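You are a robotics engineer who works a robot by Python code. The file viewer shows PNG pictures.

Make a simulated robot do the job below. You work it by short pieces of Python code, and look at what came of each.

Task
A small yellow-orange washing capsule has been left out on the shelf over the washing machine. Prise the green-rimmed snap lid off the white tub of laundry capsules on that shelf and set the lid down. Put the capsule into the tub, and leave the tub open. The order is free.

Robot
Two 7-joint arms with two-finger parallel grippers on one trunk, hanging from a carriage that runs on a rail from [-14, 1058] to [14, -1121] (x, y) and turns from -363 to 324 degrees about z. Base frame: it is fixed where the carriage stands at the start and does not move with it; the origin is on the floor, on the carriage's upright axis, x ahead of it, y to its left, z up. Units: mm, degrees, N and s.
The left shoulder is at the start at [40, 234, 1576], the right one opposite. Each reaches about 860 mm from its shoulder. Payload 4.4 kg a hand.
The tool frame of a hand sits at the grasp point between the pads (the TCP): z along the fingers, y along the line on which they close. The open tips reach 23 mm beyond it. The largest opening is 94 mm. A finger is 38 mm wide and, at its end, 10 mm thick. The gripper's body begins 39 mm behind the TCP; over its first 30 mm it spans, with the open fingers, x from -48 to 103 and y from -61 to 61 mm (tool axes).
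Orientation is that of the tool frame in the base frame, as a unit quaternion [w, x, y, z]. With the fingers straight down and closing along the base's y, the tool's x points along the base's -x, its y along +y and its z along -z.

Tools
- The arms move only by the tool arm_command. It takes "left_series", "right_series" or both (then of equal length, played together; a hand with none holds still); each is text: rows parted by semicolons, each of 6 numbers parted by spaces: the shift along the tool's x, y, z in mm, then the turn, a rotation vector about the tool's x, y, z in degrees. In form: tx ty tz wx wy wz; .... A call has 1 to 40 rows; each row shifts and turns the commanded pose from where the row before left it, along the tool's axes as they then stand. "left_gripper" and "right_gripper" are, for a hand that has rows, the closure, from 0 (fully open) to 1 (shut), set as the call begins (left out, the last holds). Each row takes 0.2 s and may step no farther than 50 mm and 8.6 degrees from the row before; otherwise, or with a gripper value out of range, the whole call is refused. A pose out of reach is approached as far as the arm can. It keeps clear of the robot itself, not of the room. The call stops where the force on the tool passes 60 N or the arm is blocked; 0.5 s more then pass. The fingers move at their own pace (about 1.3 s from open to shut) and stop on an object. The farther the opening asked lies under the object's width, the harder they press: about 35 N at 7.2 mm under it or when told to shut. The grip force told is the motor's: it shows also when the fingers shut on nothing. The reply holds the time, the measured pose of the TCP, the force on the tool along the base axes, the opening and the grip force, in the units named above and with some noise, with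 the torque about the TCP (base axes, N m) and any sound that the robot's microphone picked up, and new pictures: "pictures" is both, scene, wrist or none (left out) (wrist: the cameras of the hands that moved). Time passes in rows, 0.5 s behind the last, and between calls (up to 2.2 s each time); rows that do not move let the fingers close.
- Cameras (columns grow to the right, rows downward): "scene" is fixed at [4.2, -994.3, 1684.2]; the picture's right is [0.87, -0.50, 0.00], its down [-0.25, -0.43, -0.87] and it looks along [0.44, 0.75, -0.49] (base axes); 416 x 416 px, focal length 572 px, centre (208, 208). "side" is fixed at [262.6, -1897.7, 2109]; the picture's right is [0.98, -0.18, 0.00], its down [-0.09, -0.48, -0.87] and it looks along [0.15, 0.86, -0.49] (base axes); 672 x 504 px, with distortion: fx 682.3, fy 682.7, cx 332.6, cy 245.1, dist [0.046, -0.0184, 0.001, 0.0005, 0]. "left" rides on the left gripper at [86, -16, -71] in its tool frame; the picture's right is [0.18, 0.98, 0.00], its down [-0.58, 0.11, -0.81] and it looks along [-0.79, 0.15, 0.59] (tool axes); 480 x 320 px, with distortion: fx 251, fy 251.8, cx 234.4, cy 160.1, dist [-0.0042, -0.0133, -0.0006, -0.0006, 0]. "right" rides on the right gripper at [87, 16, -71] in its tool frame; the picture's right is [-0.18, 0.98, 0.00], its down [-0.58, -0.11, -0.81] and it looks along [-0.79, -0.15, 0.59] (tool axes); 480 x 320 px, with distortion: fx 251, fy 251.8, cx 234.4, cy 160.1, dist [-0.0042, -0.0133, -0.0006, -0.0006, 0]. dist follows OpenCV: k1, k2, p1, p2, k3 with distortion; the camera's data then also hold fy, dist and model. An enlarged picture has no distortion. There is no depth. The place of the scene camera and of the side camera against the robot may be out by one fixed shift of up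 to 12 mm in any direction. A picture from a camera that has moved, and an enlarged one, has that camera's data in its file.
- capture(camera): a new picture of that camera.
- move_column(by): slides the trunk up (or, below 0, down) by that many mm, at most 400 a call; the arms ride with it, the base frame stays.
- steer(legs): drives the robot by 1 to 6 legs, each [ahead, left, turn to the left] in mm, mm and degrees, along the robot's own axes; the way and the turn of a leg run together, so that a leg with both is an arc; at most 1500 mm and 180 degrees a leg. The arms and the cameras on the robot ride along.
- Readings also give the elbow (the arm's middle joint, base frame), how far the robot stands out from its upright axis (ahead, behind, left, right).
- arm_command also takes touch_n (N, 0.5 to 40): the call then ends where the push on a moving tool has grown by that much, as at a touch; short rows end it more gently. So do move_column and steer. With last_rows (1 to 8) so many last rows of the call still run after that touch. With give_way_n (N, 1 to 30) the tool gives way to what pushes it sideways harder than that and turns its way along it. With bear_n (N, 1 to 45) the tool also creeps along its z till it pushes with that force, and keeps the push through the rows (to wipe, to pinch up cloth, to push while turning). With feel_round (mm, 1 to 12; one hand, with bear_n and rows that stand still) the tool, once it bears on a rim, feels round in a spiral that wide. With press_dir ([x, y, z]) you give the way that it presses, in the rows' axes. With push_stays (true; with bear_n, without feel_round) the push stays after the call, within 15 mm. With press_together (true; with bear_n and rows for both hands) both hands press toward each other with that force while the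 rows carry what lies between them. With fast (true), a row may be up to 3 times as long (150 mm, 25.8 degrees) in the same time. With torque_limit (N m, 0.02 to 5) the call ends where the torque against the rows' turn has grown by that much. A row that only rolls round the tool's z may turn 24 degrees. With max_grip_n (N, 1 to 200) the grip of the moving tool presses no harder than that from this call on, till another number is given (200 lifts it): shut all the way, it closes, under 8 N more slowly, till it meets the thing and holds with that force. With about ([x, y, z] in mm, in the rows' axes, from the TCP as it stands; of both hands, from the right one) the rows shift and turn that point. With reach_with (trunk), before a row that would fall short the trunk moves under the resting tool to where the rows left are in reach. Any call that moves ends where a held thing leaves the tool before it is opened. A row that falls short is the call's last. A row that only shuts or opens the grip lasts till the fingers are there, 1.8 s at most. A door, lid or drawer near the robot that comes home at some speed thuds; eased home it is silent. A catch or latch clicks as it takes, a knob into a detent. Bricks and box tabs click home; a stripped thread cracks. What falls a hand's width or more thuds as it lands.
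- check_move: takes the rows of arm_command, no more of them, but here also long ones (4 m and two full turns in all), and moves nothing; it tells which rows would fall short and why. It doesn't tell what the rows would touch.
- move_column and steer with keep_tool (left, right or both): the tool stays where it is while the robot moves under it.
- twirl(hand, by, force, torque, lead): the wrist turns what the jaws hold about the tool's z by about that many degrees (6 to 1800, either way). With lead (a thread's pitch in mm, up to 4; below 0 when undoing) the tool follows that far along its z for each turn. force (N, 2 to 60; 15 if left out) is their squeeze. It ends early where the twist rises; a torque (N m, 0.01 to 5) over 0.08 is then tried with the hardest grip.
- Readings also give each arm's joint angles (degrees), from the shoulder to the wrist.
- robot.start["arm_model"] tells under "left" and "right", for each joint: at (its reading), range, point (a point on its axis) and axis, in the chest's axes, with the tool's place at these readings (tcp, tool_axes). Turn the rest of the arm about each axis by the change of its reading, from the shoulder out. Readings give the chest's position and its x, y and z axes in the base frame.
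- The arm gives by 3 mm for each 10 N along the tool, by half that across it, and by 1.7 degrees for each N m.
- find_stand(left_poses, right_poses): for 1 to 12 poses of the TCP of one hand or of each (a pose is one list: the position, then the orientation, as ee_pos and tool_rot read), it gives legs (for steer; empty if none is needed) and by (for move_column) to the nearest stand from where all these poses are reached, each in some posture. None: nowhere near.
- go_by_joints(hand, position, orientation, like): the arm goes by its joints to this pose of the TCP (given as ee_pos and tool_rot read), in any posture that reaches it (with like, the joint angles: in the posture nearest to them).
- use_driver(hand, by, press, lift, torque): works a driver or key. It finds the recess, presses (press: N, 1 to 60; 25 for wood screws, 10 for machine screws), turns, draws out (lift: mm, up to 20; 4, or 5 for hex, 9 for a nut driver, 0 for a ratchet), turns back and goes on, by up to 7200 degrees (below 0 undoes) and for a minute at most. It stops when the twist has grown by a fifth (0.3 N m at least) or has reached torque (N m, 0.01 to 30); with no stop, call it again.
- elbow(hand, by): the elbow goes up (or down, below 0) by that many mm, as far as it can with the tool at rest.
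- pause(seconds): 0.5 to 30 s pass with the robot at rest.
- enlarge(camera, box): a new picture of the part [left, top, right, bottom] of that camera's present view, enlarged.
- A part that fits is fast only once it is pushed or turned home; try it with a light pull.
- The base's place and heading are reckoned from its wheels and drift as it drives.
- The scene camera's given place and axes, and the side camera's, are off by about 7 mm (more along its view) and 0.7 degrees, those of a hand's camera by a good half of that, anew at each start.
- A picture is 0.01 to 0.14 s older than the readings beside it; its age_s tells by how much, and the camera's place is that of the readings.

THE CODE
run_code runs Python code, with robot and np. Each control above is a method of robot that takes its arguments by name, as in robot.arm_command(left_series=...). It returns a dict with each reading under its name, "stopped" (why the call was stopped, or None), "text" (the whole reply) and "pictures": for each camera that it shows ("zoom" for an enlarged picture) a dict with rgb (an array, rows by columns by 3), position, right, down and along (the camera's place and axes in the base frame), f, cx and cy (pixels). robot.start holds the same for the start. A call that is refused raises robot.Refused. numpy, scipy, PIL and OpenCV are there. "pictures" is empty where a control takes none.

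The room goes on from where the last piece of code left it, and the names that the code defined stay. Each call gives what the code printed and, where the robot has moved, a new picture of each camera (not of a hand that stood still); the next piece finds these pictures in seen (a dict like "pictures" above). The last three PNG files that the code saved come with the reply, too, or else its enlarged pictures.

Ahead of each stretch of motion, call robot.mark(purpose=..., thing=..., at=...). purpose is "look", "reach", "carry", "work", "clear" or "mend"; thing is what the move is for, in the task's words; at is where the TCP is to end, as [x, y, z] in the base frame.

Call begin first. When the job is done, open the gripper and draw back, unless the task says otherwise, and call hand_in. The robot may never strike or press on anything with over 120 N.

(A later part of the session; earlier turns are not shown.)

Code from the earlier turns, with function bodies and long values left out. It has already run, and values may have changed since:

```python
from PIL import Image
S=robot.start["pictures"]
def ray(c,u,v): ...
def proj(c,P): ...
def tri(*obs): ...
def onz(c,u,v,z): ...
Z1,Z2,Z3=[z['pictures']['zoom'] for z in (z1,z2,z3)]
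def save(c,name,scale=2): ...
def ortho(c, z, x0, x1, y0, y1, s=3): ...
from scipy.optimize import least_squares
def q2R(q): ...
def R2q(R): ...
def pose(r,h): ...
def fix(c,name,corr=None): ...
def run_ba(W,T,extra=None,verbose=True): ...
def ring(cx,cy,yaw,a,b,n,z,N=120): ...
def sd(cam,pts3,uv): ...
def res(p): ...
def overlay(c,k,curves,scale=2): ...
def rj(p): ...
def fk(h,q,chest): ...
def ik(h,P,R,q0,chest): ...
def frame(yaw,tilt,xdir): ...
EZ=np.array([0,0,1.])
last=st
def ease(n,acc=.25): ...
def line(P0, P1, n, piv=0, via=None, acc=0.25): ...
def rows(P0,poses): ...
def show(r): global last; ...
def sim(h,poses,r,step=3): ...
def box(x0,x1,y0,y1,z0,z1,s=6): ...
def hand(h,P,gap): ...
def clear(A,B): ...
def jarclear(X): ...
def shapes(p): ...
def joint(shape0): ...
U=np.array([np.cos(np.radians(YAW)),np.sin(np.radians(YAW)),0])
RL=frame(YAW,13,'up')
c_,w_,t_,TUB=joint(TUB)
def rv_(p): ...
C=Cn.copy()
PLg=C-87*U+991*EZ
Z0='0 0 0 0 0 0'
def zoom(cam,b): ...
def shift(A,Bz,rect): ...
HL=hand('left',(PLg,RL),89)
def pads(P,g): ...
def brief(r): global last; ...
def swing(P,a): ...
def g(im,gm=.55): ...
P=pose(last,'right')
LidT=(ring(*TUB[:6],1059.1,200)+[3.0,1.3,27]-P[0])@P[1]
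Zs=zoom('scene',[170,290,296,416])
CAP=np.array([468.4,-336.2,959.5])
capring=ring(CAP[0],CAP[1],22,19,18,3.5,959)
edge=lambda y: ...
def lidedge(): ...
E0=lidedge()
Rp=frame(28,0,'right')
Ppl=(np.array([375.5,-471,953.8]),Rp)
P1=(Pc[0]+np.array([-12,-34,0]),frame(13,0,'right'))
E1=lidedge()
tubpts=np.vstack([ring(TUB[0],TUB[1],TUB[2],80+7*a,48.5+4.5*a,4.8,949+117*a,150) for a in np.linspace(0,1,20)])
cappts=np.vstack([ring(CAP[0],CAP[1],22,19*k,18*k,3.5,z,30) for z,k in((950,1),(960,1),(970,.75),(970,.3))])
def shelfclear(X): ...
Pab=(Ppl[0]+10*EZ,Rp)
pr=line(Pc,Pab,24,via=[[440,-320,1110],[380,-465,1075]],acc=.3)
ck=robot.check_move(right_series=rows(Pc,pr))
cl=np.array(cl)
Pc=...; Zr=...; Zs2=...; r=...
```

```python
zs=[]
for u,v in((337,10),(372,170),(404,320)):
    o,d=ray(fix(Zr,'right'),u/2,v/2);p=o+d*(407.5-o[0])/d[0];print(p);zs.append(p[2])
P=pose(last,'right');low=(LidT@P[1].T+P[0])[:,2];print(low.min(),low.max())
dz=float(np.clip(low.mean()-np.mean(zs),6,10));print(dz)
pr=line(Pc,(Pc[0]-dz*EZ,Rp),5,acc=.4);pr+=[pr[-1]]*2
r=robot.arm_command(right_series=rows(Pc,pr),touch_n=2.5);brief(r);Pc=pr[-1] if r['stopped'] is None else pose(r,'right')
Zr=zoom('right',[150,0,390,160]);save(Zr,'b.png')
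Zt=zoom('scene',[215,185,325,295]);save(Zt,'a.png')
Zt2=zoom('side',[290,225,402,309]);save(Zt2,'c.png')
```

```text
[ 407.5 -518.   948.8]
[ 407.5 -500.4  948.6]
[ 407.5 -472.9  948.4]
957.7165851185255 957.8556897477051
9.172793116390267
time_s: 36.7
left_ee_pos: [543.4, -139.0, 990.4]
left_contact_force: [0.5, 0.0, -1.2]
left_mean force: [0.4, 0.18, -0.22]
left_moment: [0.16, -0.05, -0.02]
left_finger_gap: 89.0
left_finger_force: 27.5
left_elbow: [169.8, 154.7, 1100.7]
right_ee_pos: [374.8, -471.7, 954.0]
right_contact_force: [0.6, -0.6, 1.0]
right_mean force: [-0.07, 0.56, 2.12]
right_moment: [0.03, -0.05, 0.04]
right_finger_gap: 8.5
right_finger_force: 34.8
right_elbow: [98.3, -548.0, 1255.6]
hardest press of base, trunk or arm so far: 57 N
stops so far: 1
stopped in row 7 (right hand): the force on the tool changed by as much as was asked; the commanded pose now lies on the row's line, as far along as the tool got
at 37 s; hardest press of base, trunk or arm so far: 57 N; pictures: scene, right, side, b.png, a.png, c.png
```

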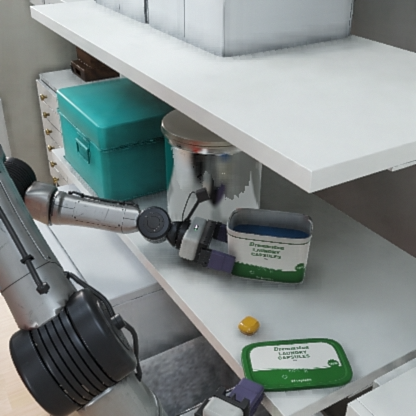

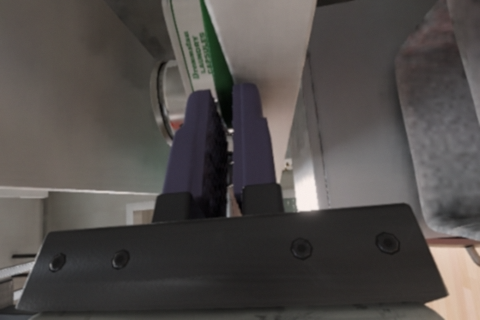

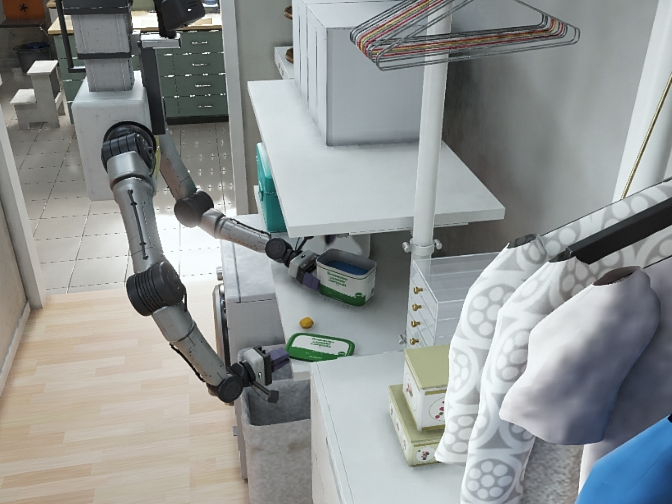

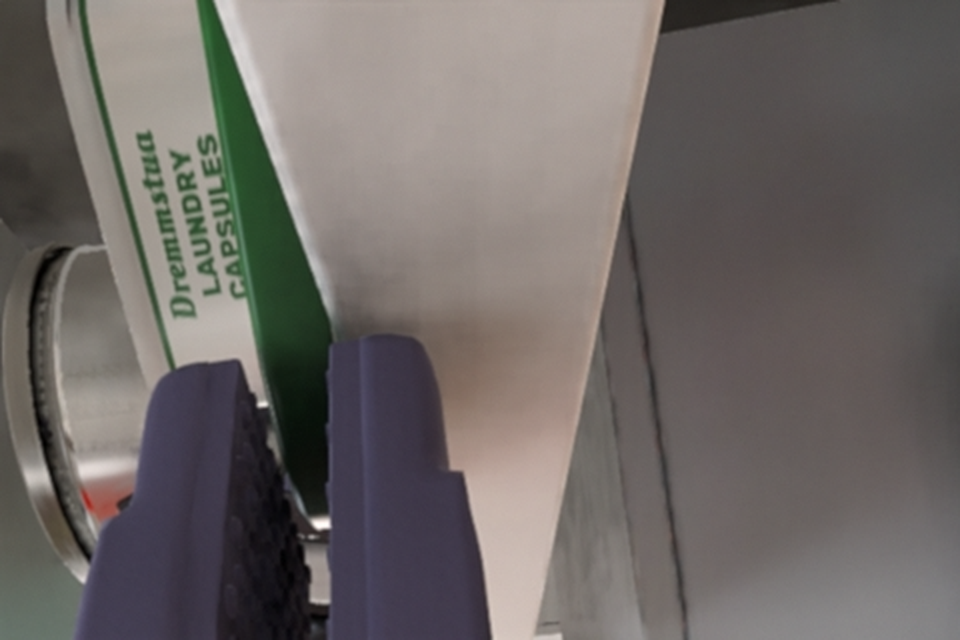

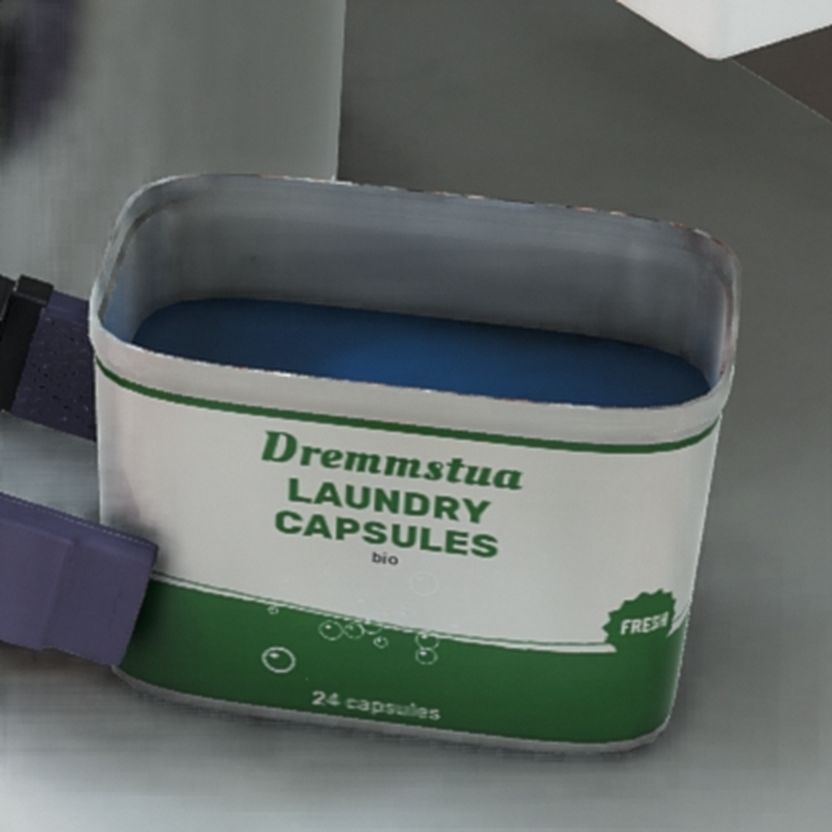

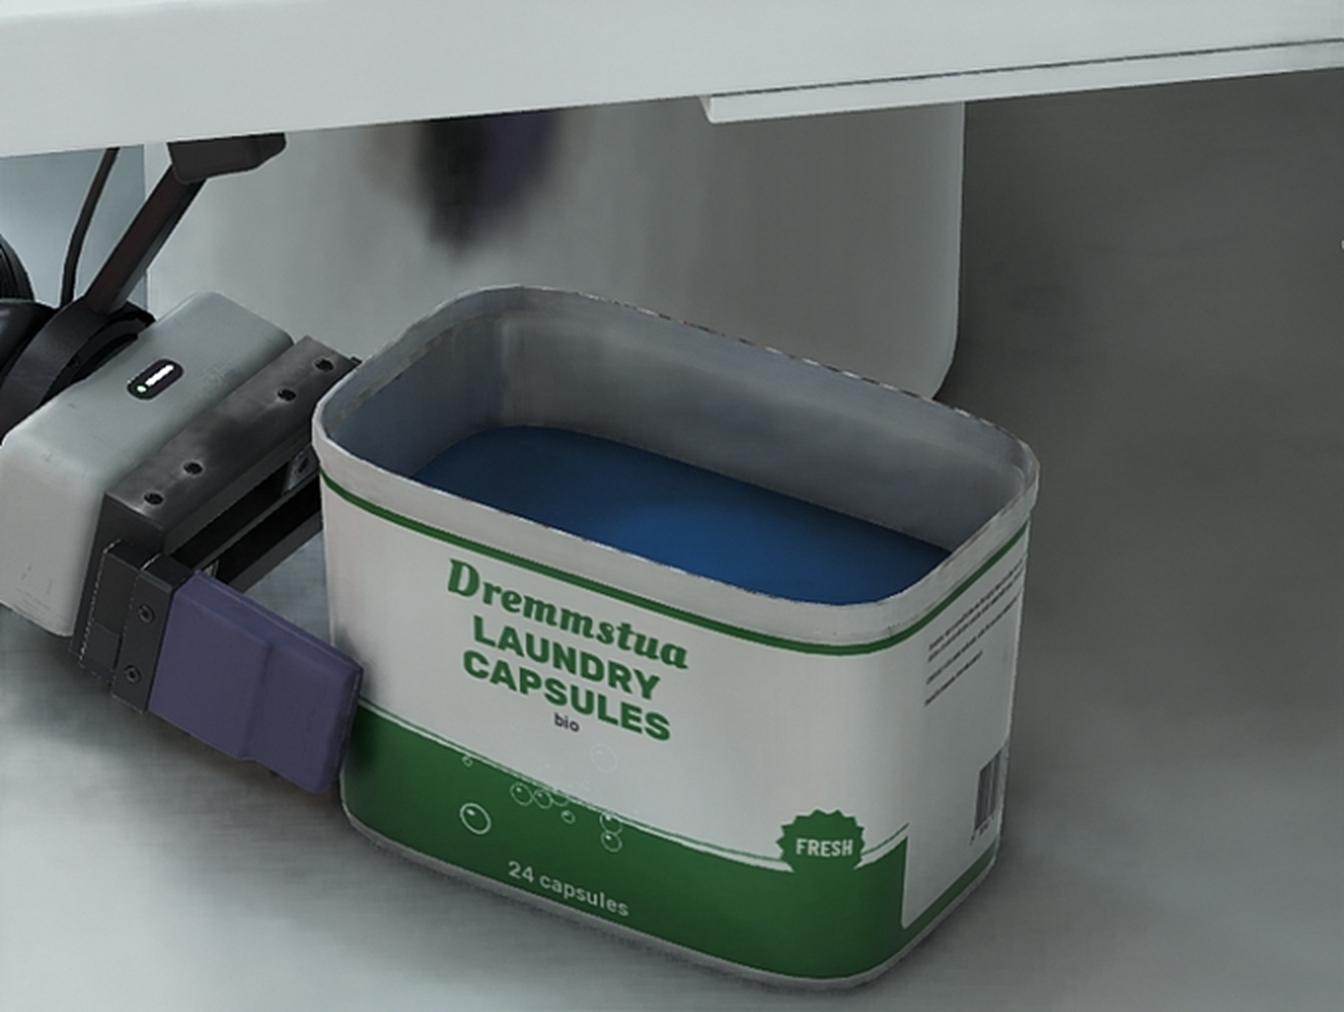

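```python
def fitlevel():
    def r_(p):
        X=ring(TUB[0],TUB[1],TUB[2],82,49.3,4.8,p[0])
        return np.r_[sd(fix(Zt,'scene'),X,np.array([(145,318),(200,298),(350,307),(500,322),(640,342),(700,372)])/2),sd(fix(Zt2,'side'),X,np.array([(430,462),(480,433),(540,426),(700,467),(900,530)])/2)]
    s=least_squares(r_,[1024]);return s.x,s.fun
print('fill level',fitlevel())
P=pose(last,'right');lidW=LidT@P[1].T+P[0];lc=lidW.mean(0)
lidpts=np.vstack([lc+(lidW-lc)*k+z*EZ for k,z in((1,0),(1,5),(1,10),(.85,10),(.7,10),(.5,10),(.25,10))])
def upclear(pts):
    out=[]
    for X,rad in ((pts[3][None],68),(np.linspace(pts[3],pts[4],6),55),(np.linspace(pts[4],pts[5],10),42),(pts[5][None],52),(np.linspace(pts[1],pts[3],8),55)):
        d=np.stack([np.maximum(edge(X[:,1])-X[:,0],0),np.maximum(-532-X[:,1],0),np.maximum(np.maximum(X[:,2]-1372,1343-X[:,2]),0)],1);out.append(np.linalg.norm(d,axis=1).min()-rad)
    return min(out)
def audit(h,poses,r,gap,step=2):
    q=np.array(r[h+'_joint angles']);ch=np.array(r['chest position'])
    for i,p in enumerate(poses):
        q,e=ik(h,*p,q,ch);pts=fk(h,q,ch)[2];H=hand(h,p,gap)
        if i%step==0 or i==len(poses)-1:print(i,p[0].round(),'lid %d cap %d tub %d shelf %d jar %d up %d'%(clear(lidpts,H),clear(cappts,H),clear(tubpts,H),shelfclear(H),jarclear(H),upclear(pts)),'elb',pts[3].round(),q.round(),round(e,1))
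Rc=frame(22,60,'down')
grip=np.array([11.5,0,17.5])   # pad point that meets the capsule's middle
Pcap=(CAP+[0,0,0.5]-Rc@grip,Rc);print(Pcap[0],'lowest',hand('right',Pcap,52)[:,2].min())
Pback=(Pc[0]-28*Rp[:,2]+6*EZ,Rp)
Ppre=(Pcap[0]+38*EZ-8*np.array([.927,.375,0]),Rc)
p1=line(Pc,Pback,9);p2=line(Pback,Ppre,20,via=[[345,-485,1050],[420,-390,1065]]);p3=line(Ppre,Pcap,6)
Pin=(C+1035*EZ-Rc@grip,Rc);p4=line(Pcap,(Pin[0]+15*EZ,Rc),20,via=[Pcap[0]+170*EZ,Pin[0]+[-30,-30,110],Pin[0]+100*EZ])
audit('right',p1+p2+p3+p4+[Pin],last,52)
```

```text
fill level (array([1025.4]), array([-0.6,  0.8,  0.6,  1.2,  0.9, -2.2, -0.9, -0.8,  0.3, -0.2,  0.4]))
[ 469.5 -335.7  980.9] lowest 951.4868602791855
0 [ 374. -472.  954.] lid 20 cap 117 tub 283 shelf 3 jar 442 up 254 elb [  99. -550. 1252.] [  15.   62.  -81.   68. -123.  -66.   97.] 0.0
2 [ 368. -475.  956.] lid 20 cap 123 tub 289 shelf 10 jar 448 up 256 elb [  96. -553. 1255.] [  15.   63.  -81.   69. -122.  -67.   96.] 0.0
4 [ 361. -479.  957.] lid 23 cap 130 tub 297 shelf 17 jar 454 up 259 elb [  93. -556. 1259.] [  14.   64.  -81.   69. -122.  -67.   96.] 0.0
6 [ 353. -483.  959.] lid 28 cap 138 tub 304 shelf 24 jar 461 up 262 elb [  89. -558. 1263.] [  14.   64.  -81.   70. -122.  -68.   96.] 0.0
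8 [ 350. -485.  960.] lid 31 cap 141 tub 308 shelf 28 jar 464 up 263 elb [  88. -559. 1264.] [  13.   65.  -81.   70. -122.  -68.   96.] 0.0
10 [ 350. -485.  967.] lid 29 cap 140 tub 307 shelf 29 jar 464 up 264 elb [  85. -565. 1274.] [  13.   67.  -81.   74. -120.  -66.   96.] 0.0
12 [ 351. -482.  986.] lid 27 cap 137 tub 302 shelf 32 jar 460 up 268 elb [  78. -578. 1301.] [  13.   71.  -80.   83. -113.  -60.   96.] 0.0
14 [ 358. -471. 1011.] lid 24 cap 125 tub 289 shelf 37 jar 445 up 260 elb [  73. -591. 1333.] [  13.   77.  -79.   95. -101.  -50.   96.] 0.0
16 [ 371. -453. 1029.] lid 27 cap 109 tub 267 shelf 44 jar 422 up 245 elb [  73. -597. 1354.] [ 15.  80. -77. 105. -83. -40.  91.] 0.0
18 [ 388. -431. 1040.] lid 37 cap 90 tub 237 shelf 49 jar 392 up 218 elb [  79. -598. 1360.] [ 20.  80. -76. 111. -58. -32.  79.] 0.0
20 [ 408. -406. 1044.] lid 42 cap 70 tub 203 shelf 51 jar 358 up 185 elb [  97. -594. 1355.] [ 29.  78. -79. 114. -26. -30.  62.] 0.0
22 [ 429. -380. 1041.] lid 46 cap 51 tub 167 shelf 51 jar 323 up 153 elb [ 125. -586. 1346.] [ 39.  74. -84. 114.   2. -32.  50.] 0.0
24 [ 448. -356. 1032.] lid 46 cap 33 tub 135 shelf 47 jar 292 up 128 elb [ 156. -574. 1335.] [ 46.  70. -87. 111.  24. -35.  44.] 0.0
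26 [ 459. -343. 1022.] lid 35 cap 24 tub 117 shelf 42 jar 275 up 116 elb [ 175. -564. 1329.] [ 49.  66. -88. 108.  35. -36.  42.] 0.0
28 [ 462. -339. 1019.] lid 31 cap 23 tub 111 shelf 40 jar 269 up 113 elb [ 181. -561. 1326.] [ 49.  65. -89. 107.  39. -37.  41.] 0.0
30 [ 464. -338. 1008.] lid 22 cap 15 tub 110 shelf 29 jar 267 up 116 elb [ 185. -557. 1320.] [ 49.  64. -89. 105.  38. -36.  42.] 0.0
32 [ 467. -337.  992.] lid 15 cap 8 tub 107 shelf 13 jar 265 up 119 elb [ 189. -551. 1311.] [ 48.  62. -89. 102.  37. -34.  42.] 0.0
34 [ 470. -336.  981.] lid 12 cap 8 tub 105 shelf 2 jar 263 up 121 elb [ 192. -547. 1304.] [ 47.  61. -89. 100.  37. -33.  42.] 0.0
36 [ 470. -335.  998.] lid 19 cap 11 tub 104 shelf 19 jar 263 up 115 elb [ 190. -552. 1313.] [ 48.  63. -89. 103.  38. -35.  42.] 0.0
38 [ 476. -329. 1043.] lid 60 cap 44 tub 94 shelf 65 jar 255 up 91 elb [ 190. -560. 1333.] [ 53.  65. -88. 108.  43. -40.  40.] 0.0
40 [ 496. -309. 1095.] lid 118 cap 97 tub 66 shelf 116 jar 229 up 47 elb [ 204. -557. 1347.] [ 58.  64. -87. 111.  48. -47.  39.] 0.0
42 [ 525. -280. 1128.] lid 164 cap 139 tub 56 shelf 149 jar 193 up 13 elb [ 233. -542. 1349.] [ 63.  60. -85. 110.  52. -52.  38.] 0.0
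44 [ 554. -251. 1142.] lid 187 cap 164 tub 48 shelf 163 jar 157 up -3 elb [ 264. -519. 1347.] [ 65.  54. -84. 106.  54. -55.  38.] 0.0
46 [ 580. -226. 1142.] lid 199 cap 167 tub 46 shelf 163 jar 127 up -11 elb [ 289. -495. 1341.] [ 66.  49. -84. 101.  54. -56.  38.] 0.0
48 [ 598. -208. 1128.] lid 200 cap 160 tub 36 shelf 149 jar 108 up -13 elb [ 305. -474. 1331.] [ 66.  45. -85.  96.  54. -55.  38.] 0.0
50 [ 607. -199. 1102.] lid 189 cap 142 tub 29 shelf 123 jar 98 up 1 elb [ 312. -459. 1318.] [ 64.  42. -85.  92.  52. -53.  37.] 0.0
52 [ 609. -197. 1080.] lid 176 cap 125 tub 11 shelf 101 jar 96 up 13 elb [ 313. -452. 1307.] [ 63.  40. -86.  89.  51. -51.  37.] 0.0
54 [ 609. -196. 1071.] lid 171 cap 118 tub 10 shelf 92 jar 95 up 18 elb [ 313. -449. 1303.] [ 62.  40. -86.  88.  50. -50.  37.] 0.0
55 [ 609. -196. 1056.] lid 163 cap 107 tub 8 shelf 77 jar 95 up 27 elb [ 312. -445. 1296.] [ 61.  39. -86.  87.  50. -49.  37.] 0.0
at 37 s; hardest press of base, trunk or arm so far: 57 N; pictures: none, as the robot has not moved
```

```python
PLc=(PLg,RL);PLback=(PLg-130*U+25*EZ,RL)
robot.mark(purpose="clear",thing="green-rimmed snap lid and white tub",at=Pback[0].tolist())
pl=[PLc]*3+line(PLc,PLback,9);pr=[Pc]*3+p1
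r=robot.arm_command(left_series=rows(PLc,pl),right_series=rows(Pc,pr),left_gripper=0,right_gripper=1-53/94);brief(r)
if r['stopped'] is None:
    Pc=Pback
    robot.mark(purpose="reach",thing="yellow-orange washing capsule",at=Pcap[0].tolist())
    r=robot.arm_command(right_series=rows(Pc,p2));show(r);Pc=Ppre
    Zr=zoom('right',[130,20,355,170])
    P=pose(r,'right');Image.fromarray(overlay(Zr,'right',[capring,ring(CAP[0],CAP[1],22,14,13,3.5,970)]+pads(Pcap,53))).save('a.png')
```

```text
time_s: 40.4
left_ee_pos: [447.1, -52.8, 1017.0]
left_contact_force: [0.1, -0.2, 0.6]
left_moment: [-0.04, 0.02, 0.02]
left_finger_gap: 94.1
left_finger_force: 0.1
left_elbow: [42.0, 209.6, 1072.8]
right_ee_pos: [350.3, -483.7, 959.6]
right_contact_force: [0.7, 0.0, 0.5]
right_moment: [0.02, -0.01, 0.05]
right_finger_gap: 52.9
right_finger_force: 0.0
right_elbow: [87.7, -558.6, 1267.5]
hardest press of base, trunk or arm so far: 57 N
stops so far: 1 

time_s: 44.9
left_ee_pos: [446.9, -52.8, 1016.8]
left_tool_rot: [0.222, 0.732, -0.281, 0.579]
left_contact_force: [-0.1, -0.8, 0.2]
left_moment: [-0.02, -0.04, 0.01]
left_finger_gap: 94.1
left_finger_force: 0.1
left_joint angles: [-3.8, -1.4, -28.8, 95.0, 36.7, -20.6, 138.9]
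left_elbow: [41.9, 210.6, 1073.3]
right_ee_pos: [462.3, -338.4, 1020.7]
right_tool_rot: [0.253, -0.183, 0.949, 0.048]
right_contact_force: [0.3, -1.1, 0.9]
right_moment: [0.0, 0.02, 0.01]
right_finger_gap: 52.9
right_finger_force: 0.1
right_joint angles: [46.4, 65.1, -84.8, 106.8, 39.4, -37.9, 40.0]
right_elbow: [178.3, -560.7, 1319.5]
right joints allow a turn about the tool's z of: [220.0, -260.0]
trunk travel left (down, up): [-584.0, 186.0]
robot x, y, heading: [-3.7, -0.8, -0.1]
stands out: [504.0, 94.0, 299.0, 633.0]
chest position: [0.2, 0.5, 1445.6]
chest axes: [[1.0, 0.0, 0.0], [0.0, 1.0, 0.0], [0.0, 0.0, 1.0]]
hardest press of base, trunk or arm so far: 57 N
stops so far: 1
at 45 s; hardest press of base, trunk or arm so far: 57 N; pictures: scene, right, left, side, a.png
```

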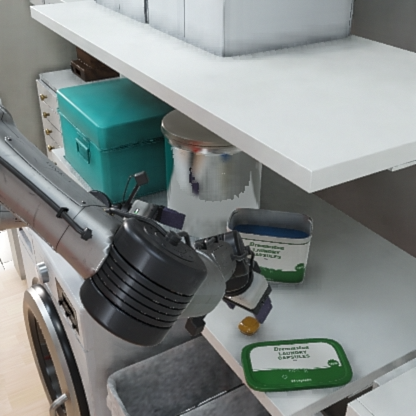

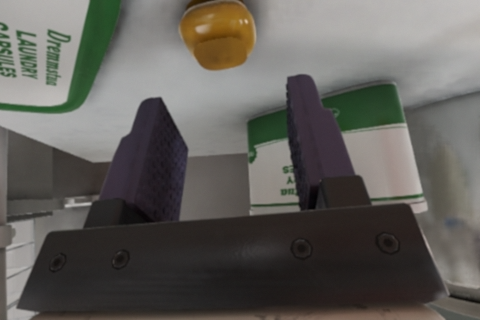

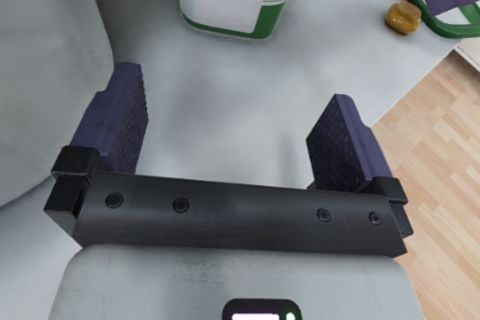

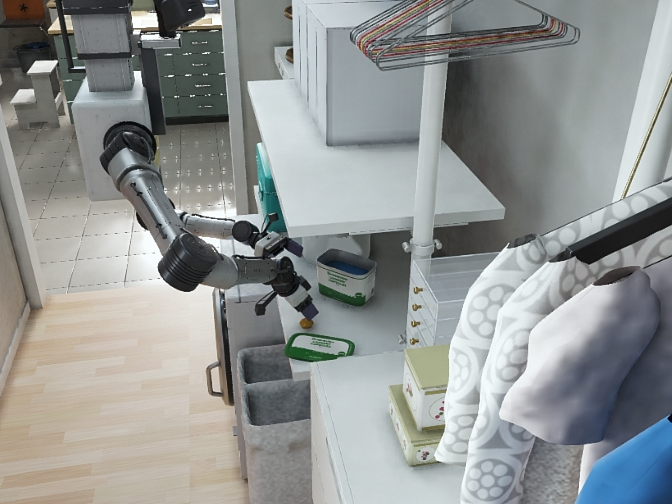

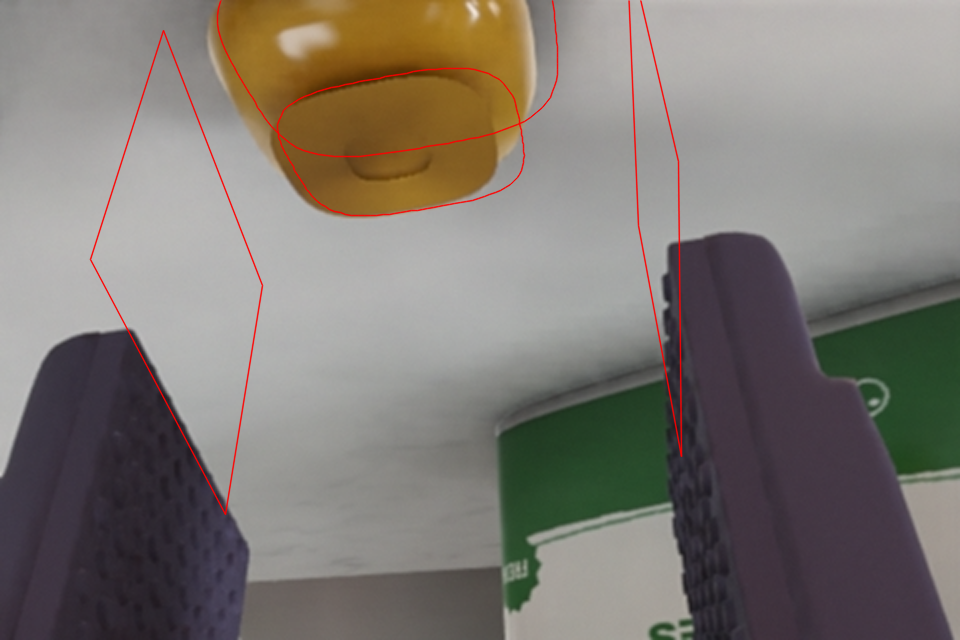

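```python
r=robot.elbow(hand='right',by=-140);show(r)
if r['stopped'] is None:
    Pc=pose(r,'right');Pcap=(Pcap[0]-1.6*Rc[:,1],Rc)
    p3=line(Pc,Pcap,7)
    r=robot.arm_command(right_series=rows(Pc,p3));brief(r);Pc=Pcap
    if r['stopped'] is None:
        r=robot.arm_command(right_series=';'.join([Z0]*3),right_gripper=1,max_grip_n=6);show(r)
    p4=line(Pcap,(Pin[0]+15*EZ,Rc),20,via=[Pcap[0]+150*EZ,Pin[0]+[-40,-40,90],Pin[0]+85*EZ])
    audit('right',p4+[Pin],last,35)
```

```text
time_s: 47.0
left_ee_pos: [446.9, -53.1, 1016.6]
left_tool_rot: [0.223, 0.732, -0.282, 0.579]
left_contact_force: [0.1, 0.1, -0.2]
left_moment: [-0.01, 0.01, 0.0]
left_finger_gap: 94.1
left_finger_force: 0.0
left_joint angles: [-3.7, -1.3, -28.9, 94.8, 36.9, -20.5, 138.8]
left_elbow: [42.2, 211.1, 1071.8]
right_ee_pos: [462.6, -338.3, 1020.8]
right_tool_rot: [0.254, -0.184, 0.948, 0.049]
right_contact_force: [0.2, -0.1, 0.3]
right_moment: [-0.06, -0.05, 0.0]
right_finger_gap: 52.9
right_finger_force: 0.1
right_joint angles: [3.3, 45.2, -20.6, 106.7, 40.6, -61.1, 4.9]
right_elbow: [88.1, -494.6, 1175.8]
trunk travel left (down, up): [-584.0, 186.0]
robot x, y, heading: [-3.7, -0.8, -0.1]
stands out: [504.0, 94.0, 299.0, 576.0]
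chest position: [0.2, 0.3, 1446.3]
chest axes: [[1.0, 0.0, 0.0001], [0.0, 1.0, -0.0002], [-0.0001, 0.0002, 1.0]]
hardest press of base, trunk or arm so far: 57 N
stops so far: 1
time_s: 48.7
left_ee_pos: [446.9, -52.7, 1016.7]
left_contact_force: [-0.3, 0.1, 0.3]
left_moment: [0.0, 0.0, 0.0]
left_finger_gap: 94.1
left_finger_force: 0.1
left_elbow: [42.2, 211.1, 1071.8]
right_ee_pos: [469.7, -335.9, 979.5]
right_contact_force: [0.4, 0.2, -0.1]
right_moment: [0.01, 0.01, 0.02]
right_finger_gap: 52.9
right_finger_force: 0.0
right_elbow: [90.9, -477.8, 1163.1]
hardest press of base, trunk or arm so far: 57 N
stops so far: 1 

time_s: 51.1
left_ee_pos: [446.9, -52.8, 1016.7]
left_tool_rot: [0.222, 0.732, -0.281, 0.579]
left_contact_force: [0.0, -0.5, -1.0]
left_mean force: [-0.1, -0.07, 0.05]
left_moment: [0.01, 0.0, 0.0]
left_finger_gap: 94.1
left_finger_force: 0.0
left_joint angles: [-3.7, -1.3, -28.9, 94.8, 36.9, -20.5, 138.8]
left_elbow: [42.2, 211.1, 1071.8]
right_ee_pos: [469.5, -336.1, 979.4]
right_tool_rot: [0.254, -0.184, 0.948, 0.049]
right_contact_force: [0.8, 0.7, -0.2]
right_mean force: [0.13, 0.07, 0.02]
right_moment: [0.01, -0.03, 0.06]
right_finger_gap: 34.8
right_finger_force: 6.9
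right_joint angles: [4.3, 42.2, -22.9, 99.8, 39.3, -56.5, 1.9]
right_elbow: [90.9, -477.8, 1163.1]
right joints allow a turn about the tool's z of: [200.0, -270.0]
trunk travel left (down, up): [-584.0, 186.0]
robot x, y, heading: [-3.7, -0.8, -0.1]
stands out: [505.0, 94.0, 299.0, 559.0]
chest position: [0.2, 0.5, 1446.3]
chest axes: [[1.0, 0.0, 0.0], [0.0, 1.0, 0.0], [0.0, 0.0, 1.0]]
hardest press of base, trunk or arm so far: 57 N
stops so far: 1
0 [ 470. -337.  985.] lid 18 cap 1 tub 110 shelf 6 jar 271 up 166 elb [  90. -479. 1166.] [  4.  43. -23. 101.  40. -57.   2.] 0.0
2 [ 472. -335. 1014.] lid 34 cap 15 tub 106 shelf 35 jar 268 up 136 elb [  94. -487. 1173.] [  5.  44. -22. 105.  41. -61.   4.] 0.0
4 [ 484. -323. 1060.] lid 81 cap 61 tub 87 shelf 81 jar 253 up 90 elb [ 112. -490. 1180.] [  9.  45. -21. 109.  42. -68.   7.] 0.0
6 [ 508. -299. 1099.] lid 131 cap 104 tub 57 shelf 120 jar 222 up 51 elb [ 147. -476. 1180.] [ 16.  42. -23. 110.  42. -75.   9.] 0.0
8 [ 537. -270. 1121.] lid 161 cap 139 tub 43 shelf 142 jar 185 up 30 elb [ 185. -453. 1177.] [ 23.  38. -26. 108.  40. -79.  10.] 0.0
10 [ 564. -242. 1128.] lid 179 cap 151 tub 32 shelf 149 jar 150 up 22 elb [ 216. -426. 1176.] [ 28.  33. -29. 103.  38. -81.  11.] 0.0
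12 [ 587. -219. 1123.] lid 189 cap 151 tub 28 shelf 144 jar 122 up 27 elb [ 237. -403. 1175.] [ 31.  29. -31.  98.  36. -80.  10.] 0.0
14 [ 602. -203. 1107.] lid 189 cap 144 tub 30 shelf 129 jar 104 up 43 elb [ 248. -385. 1172.] [ 33.  26. -32.  94.  34. -78.  10.] 0.0
16 [ 608. -197. 1086.] lid 180 cap 129 tub 18 shelf 107 jar 97 up 64 elb [ 248. -376. 1168.] [ 32.  25. -33.  90.  33. -75.   9.] 0.0
18 [ 609. -196. 1073.] lid 172 cap 119 tub 14 shelf 94 jar 96 up 77 elb [ 246. -373. 1164.] [ 32.  24. -34.  88.  33. -73.   8.] 0.0
20 [ 609. -196. 1056.] lid 163 cap 107 tub 10 shelf 77 jar 96 up 94 elb [ 243. -370. 1161.] [ 31.  24. -34.  86.  32. -71.   8.] 0.0
at 51 s; hardest press of base, trunk or arm so far: 57 N; pictures: scene, right, side
```

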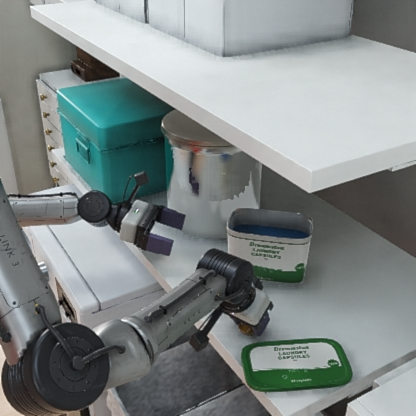

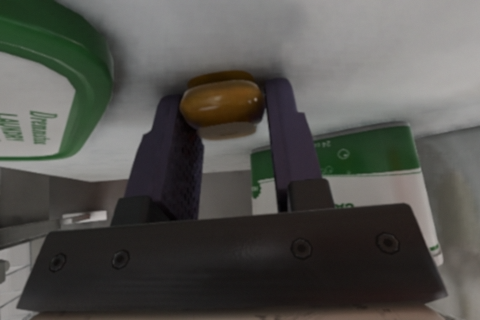

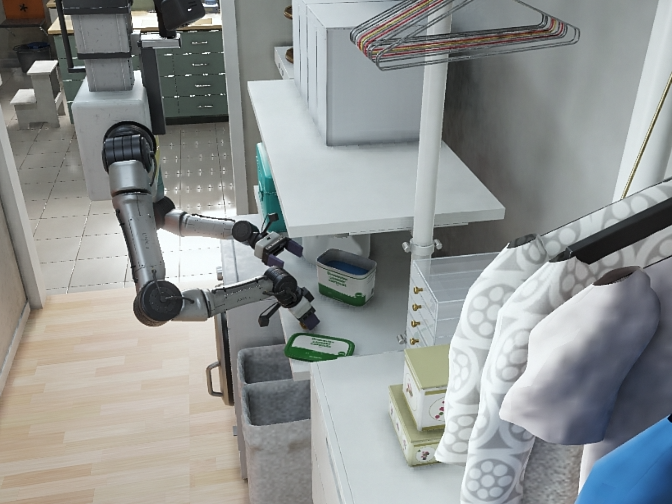

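```python
Pin=(np.r_[Pin[0][:2],979.4+1025.4-948.8],Rc)
p4=line(Pc,(Pin[0]+12*EZ,Rc),20,via=[Pcap[0]+148*EZ,Pin[0]+[-40,-40,82],Pin[0]+80*EZ])
print(min(clear(tubpts,hand('right',p,35)) for p in p4[:15]),max(p[0][2] for p in p4),min(clear(hand('left',pose(last,'left'),94),hand('right',p,35)) for p in p4))
robot.mark(purpose="carry",thing="yellow-orange washing capsule",at=Pin[0].tolist())
r=robot.arm_command(right_series=rows(Pc,p4));brief(r);Pc=p4[-1]
if r['stopped'] is None and r['right_finger_gap']>28:
    p5=line(Pc,Pin,4,acc=.3)
    r=robot.arm_command(right_series=rows(Pc,p5),touch_n=3);brief(r);Pc=pose(r,'right')
save(zoom('side',[280,205,402,309]),'a.png');save(zoom('scene',[205,175,325,295]),'b.png')
```

```text
23.740297754284605 1122.9347039489783 116.30956167212203
time_s: 55.4
left_ee_pos: [446.8, -52.7, 1016.6]
left_contact_force: [-1.1, -0.5, -0.2]
left_moment: [0.0, 0.04, 0.02]
left_finger_gap: 94.1
left_finger_force: 0.0
left_elbow: [42.2, 211.1, 1071.8]
right_ee_pos: [609.9, -195.3, 1066.4]
right_contact_force: [0.5, -0.3, -0.6]
right_moment: [-0.03, 0.02, -0.01]
right_finger_gap: 35.1
right_finger_force: 7.5
right_elbow: [241.4, -370.9, 1163.6]
hardest press of base, trunk or arm so far: 57 N
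stops so far: 1 

time_s: 56.7
left_ee_pos: [446.9, -52.8, 1016.6]
left_contact_force: [-0.2, 0.3, -0.5]
left_moment: [-0.01, 0.01, 0.0]
left_finger_gap: 94.1
left_finger_force: 0.0
left_elbow: [42.2, 211.1, 1071.8]
right_ee_pos: [609.5, -194.6, 1054.2]
right_contact_force: [0.0, 0.5, 0.1]
right_moment: [-0.01, -0.02, 0.0]
right_finger_gap: 35.1
right_finger_force: 7.3
right_elbow: [242.4, -367.1, 1162.1]
hardest press of base, trunk or arm so far: 57 N
stops so far: 1
at 57 s; hardest press of base, trunk or arm so far: 57 N; pictures: scene, right, side, a.png, b.png
```

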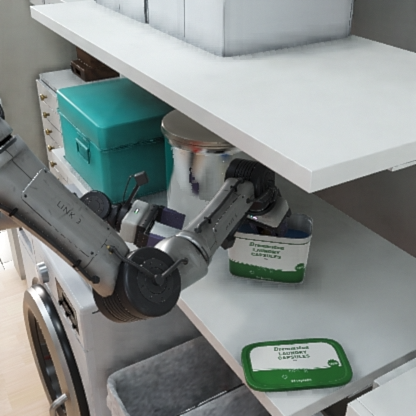

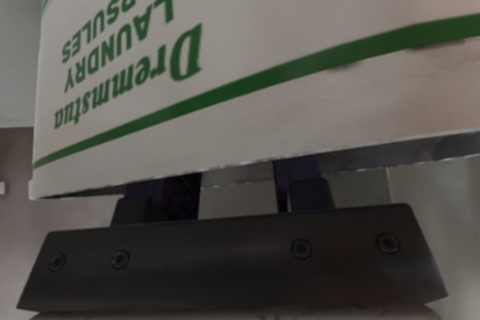

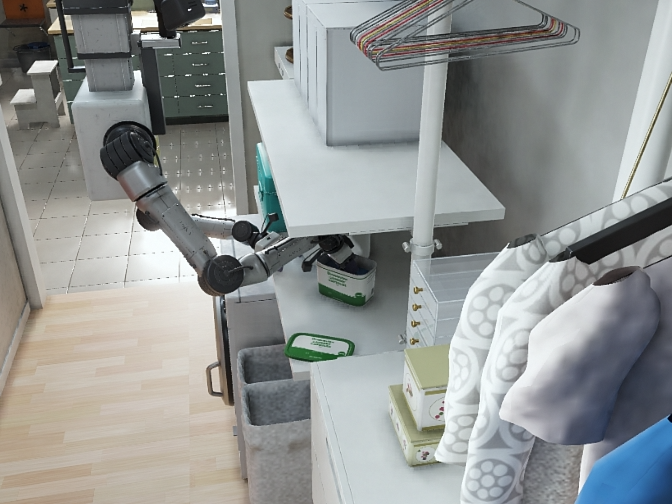

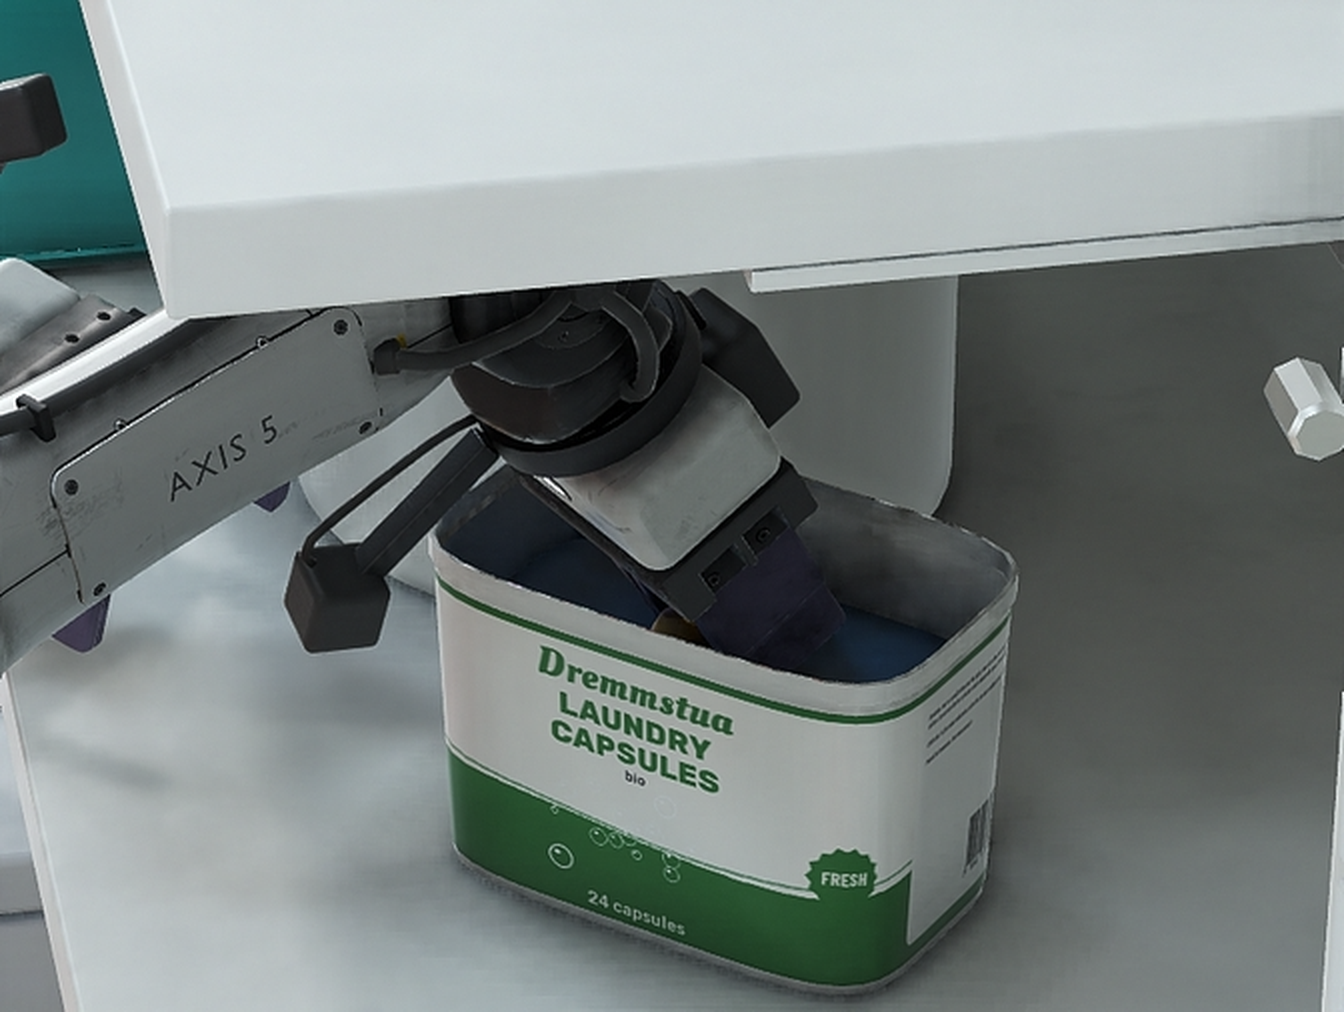

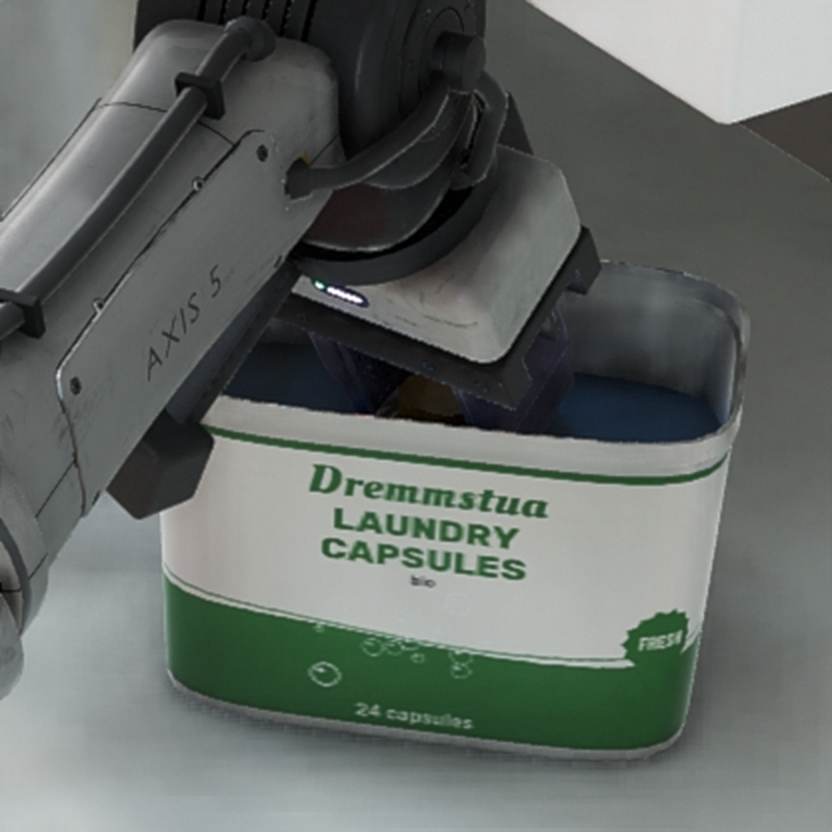

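```python
Pend=(np.array([455.,-320,1105]),Rc)
p6=[Pc]*3+line(Pc,Pend,16,via=[Pc[0]+85*EZ,Pc[0]+[-35,-35,72]])
print(min(clear(tubpts,hand('right',p,50)) for p in p6),min(clear(tubpts,hand('right',p,50)) for p in p6[7:]),max(p[0][2] for p in p6))
robot.mark(purpose="clear",thing="yellow-orange washing capsule",at=Pend[0].tolist())
if max(p[0][2] for p in p6)<1127 and min(clear(tubpts,hand('right',p,50)) for p in p6[7:])>12:
    r=robot.arm_command(right_series=rows(Pc,p6),right_gripper=1-50/94);brief(r)
Zg=zoom('side',[265,235,425,375]);Zh=zoom('scene',[215,190,325,300]);save(Zg,'a.png');save(Zh,'b.png');save(zoom('scene',[235,296,355,416]),'c.png')
print('tub shift px',shift(Z1,Zh,(130,195,265,262)))
```

```text
8.568650647010378 21.478930901910477 1120.7332175925926
time_s: 61.3
left_ee_pos: [447.0, -52.7, 1016.7]
left_contact_force: [-0.1, -0.2, 0.0]
left_moment: [-0.01, -0.02, 0.01]
left_finger_gap: 94.1
left_finger_force: 0.0
left_elbow: [42.2, 211.1, 1071.8]
right_ee_pos: [454.1, -320.5, 1104.6]
right_contact_force: [-0.2, 0.2, -0.5]
right_moment: [0.03, 0.01, 0.0]
right_finger_gap: 49.9
right_finger_force: 0.2
right_elbow: [98.0, -508.4, 1196.3]
hardest press of base, trunk or arm so far: 57 N
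stops so far: 1 

tub shift px (-1, 0, 0.47)
at 61 s; hardest press of base, trunk or arm so far: 57 N; pictures: scene, right, side, a.png, b.png, c.png
```

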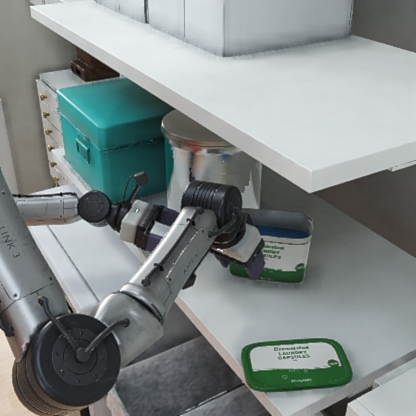

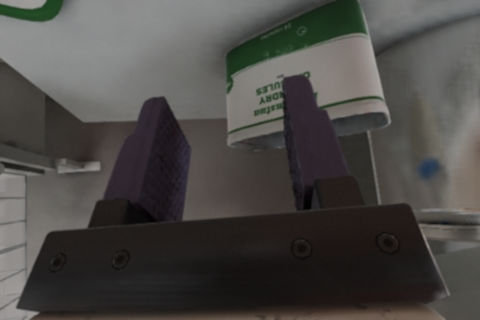

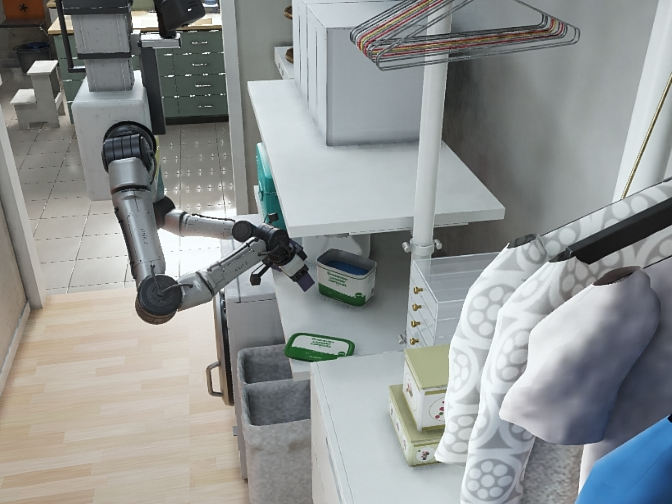

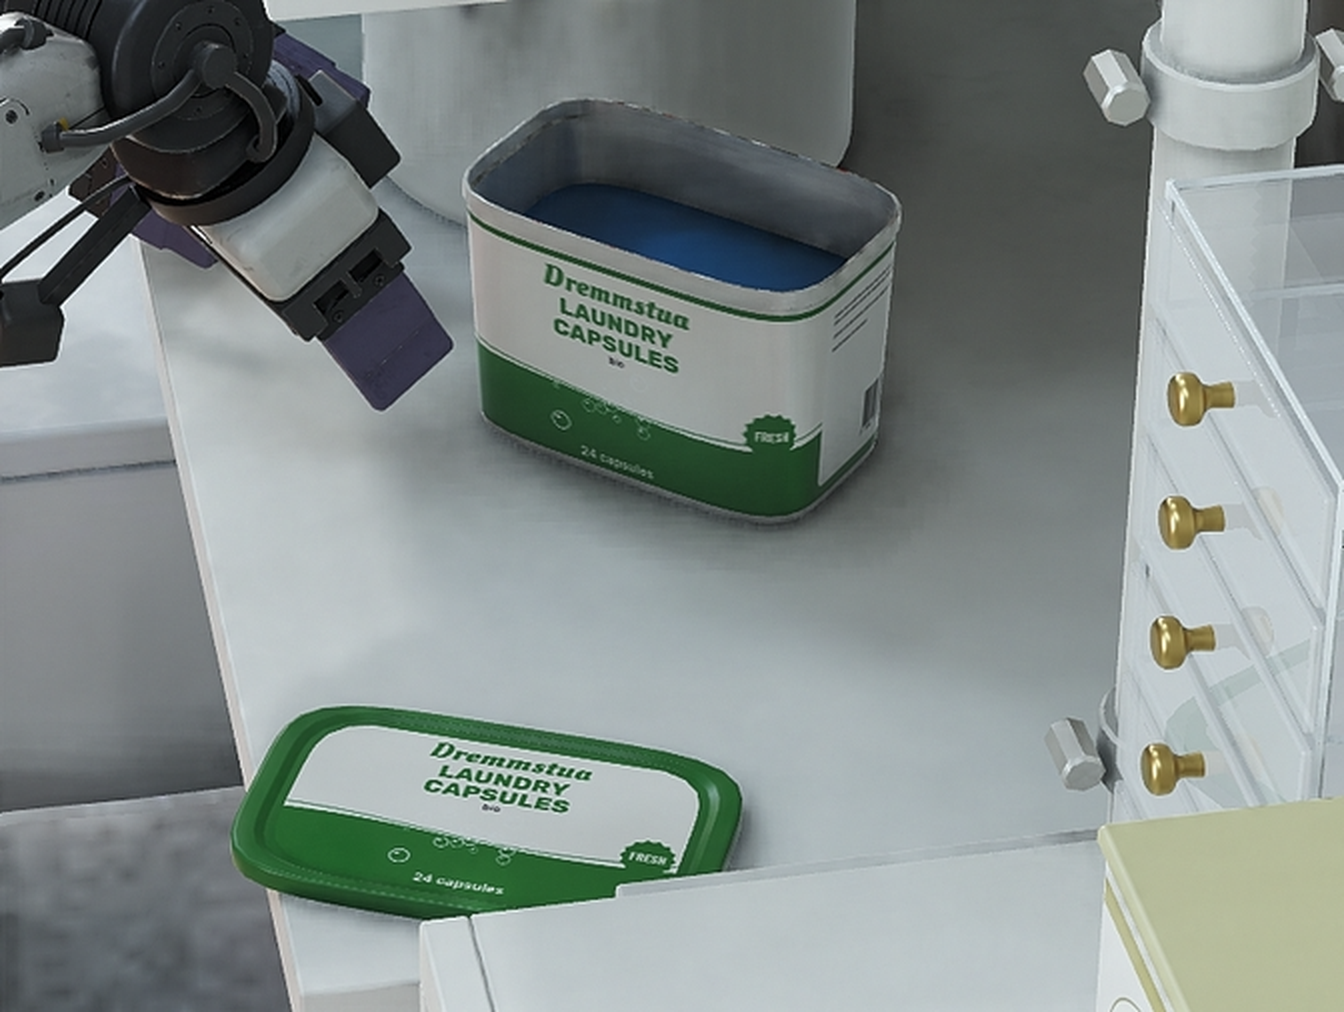

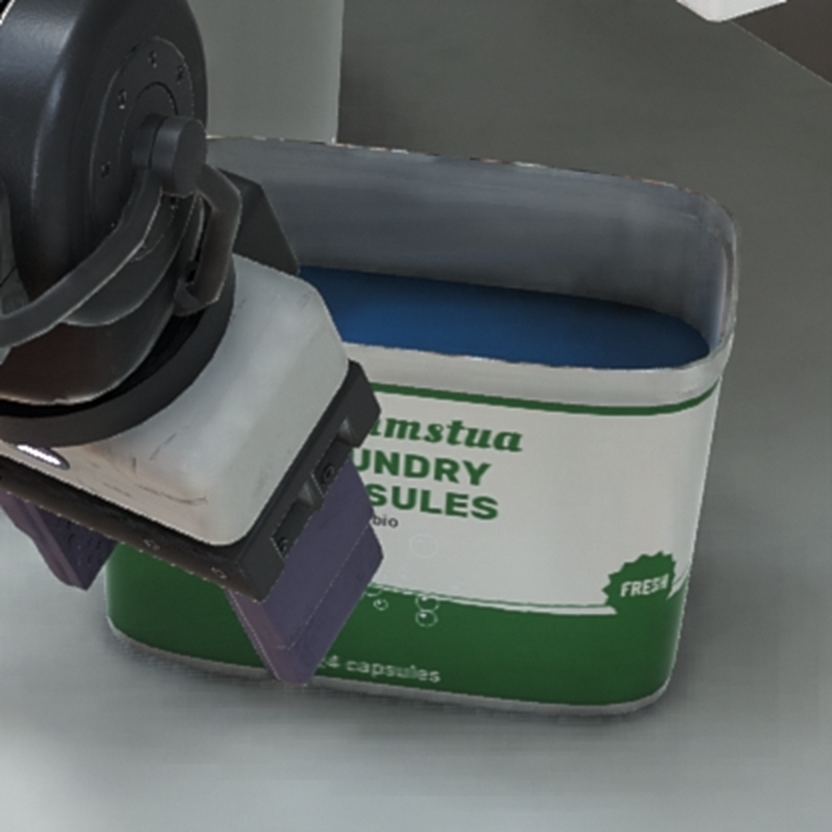

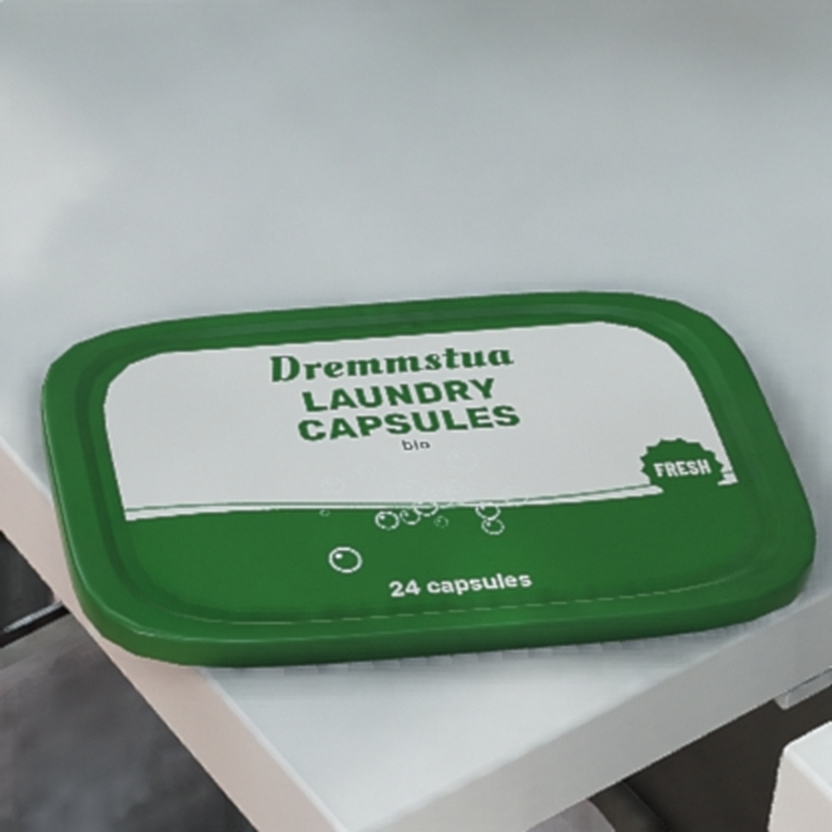

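```python
Zl=robot.capture(camera='left')['pictures']['left'];Zr=robot.capture(camera='right')['pictures']['right']
Image.fromarray(np.vstack([Zl['rgb'],g(Zr['rgb'],.8)])).resize((960,1280),Image.LANCZOS).save('a.png')
Zi=zoom('side',[290,225,402,309])
Image.fromarray(overlay(Zi,'side',[ring(C[0],C[1],22,14,13,3.5,1046)])).save('b.png')
print('tub shift',shift(Z2,Zi,(245,205,350,285)))
```

```text
tub shift (-110, 221, 0.51)
at 61 s; hardest press of base, trunk or arm so far: 57 N; pictures: a.png, b.png
```

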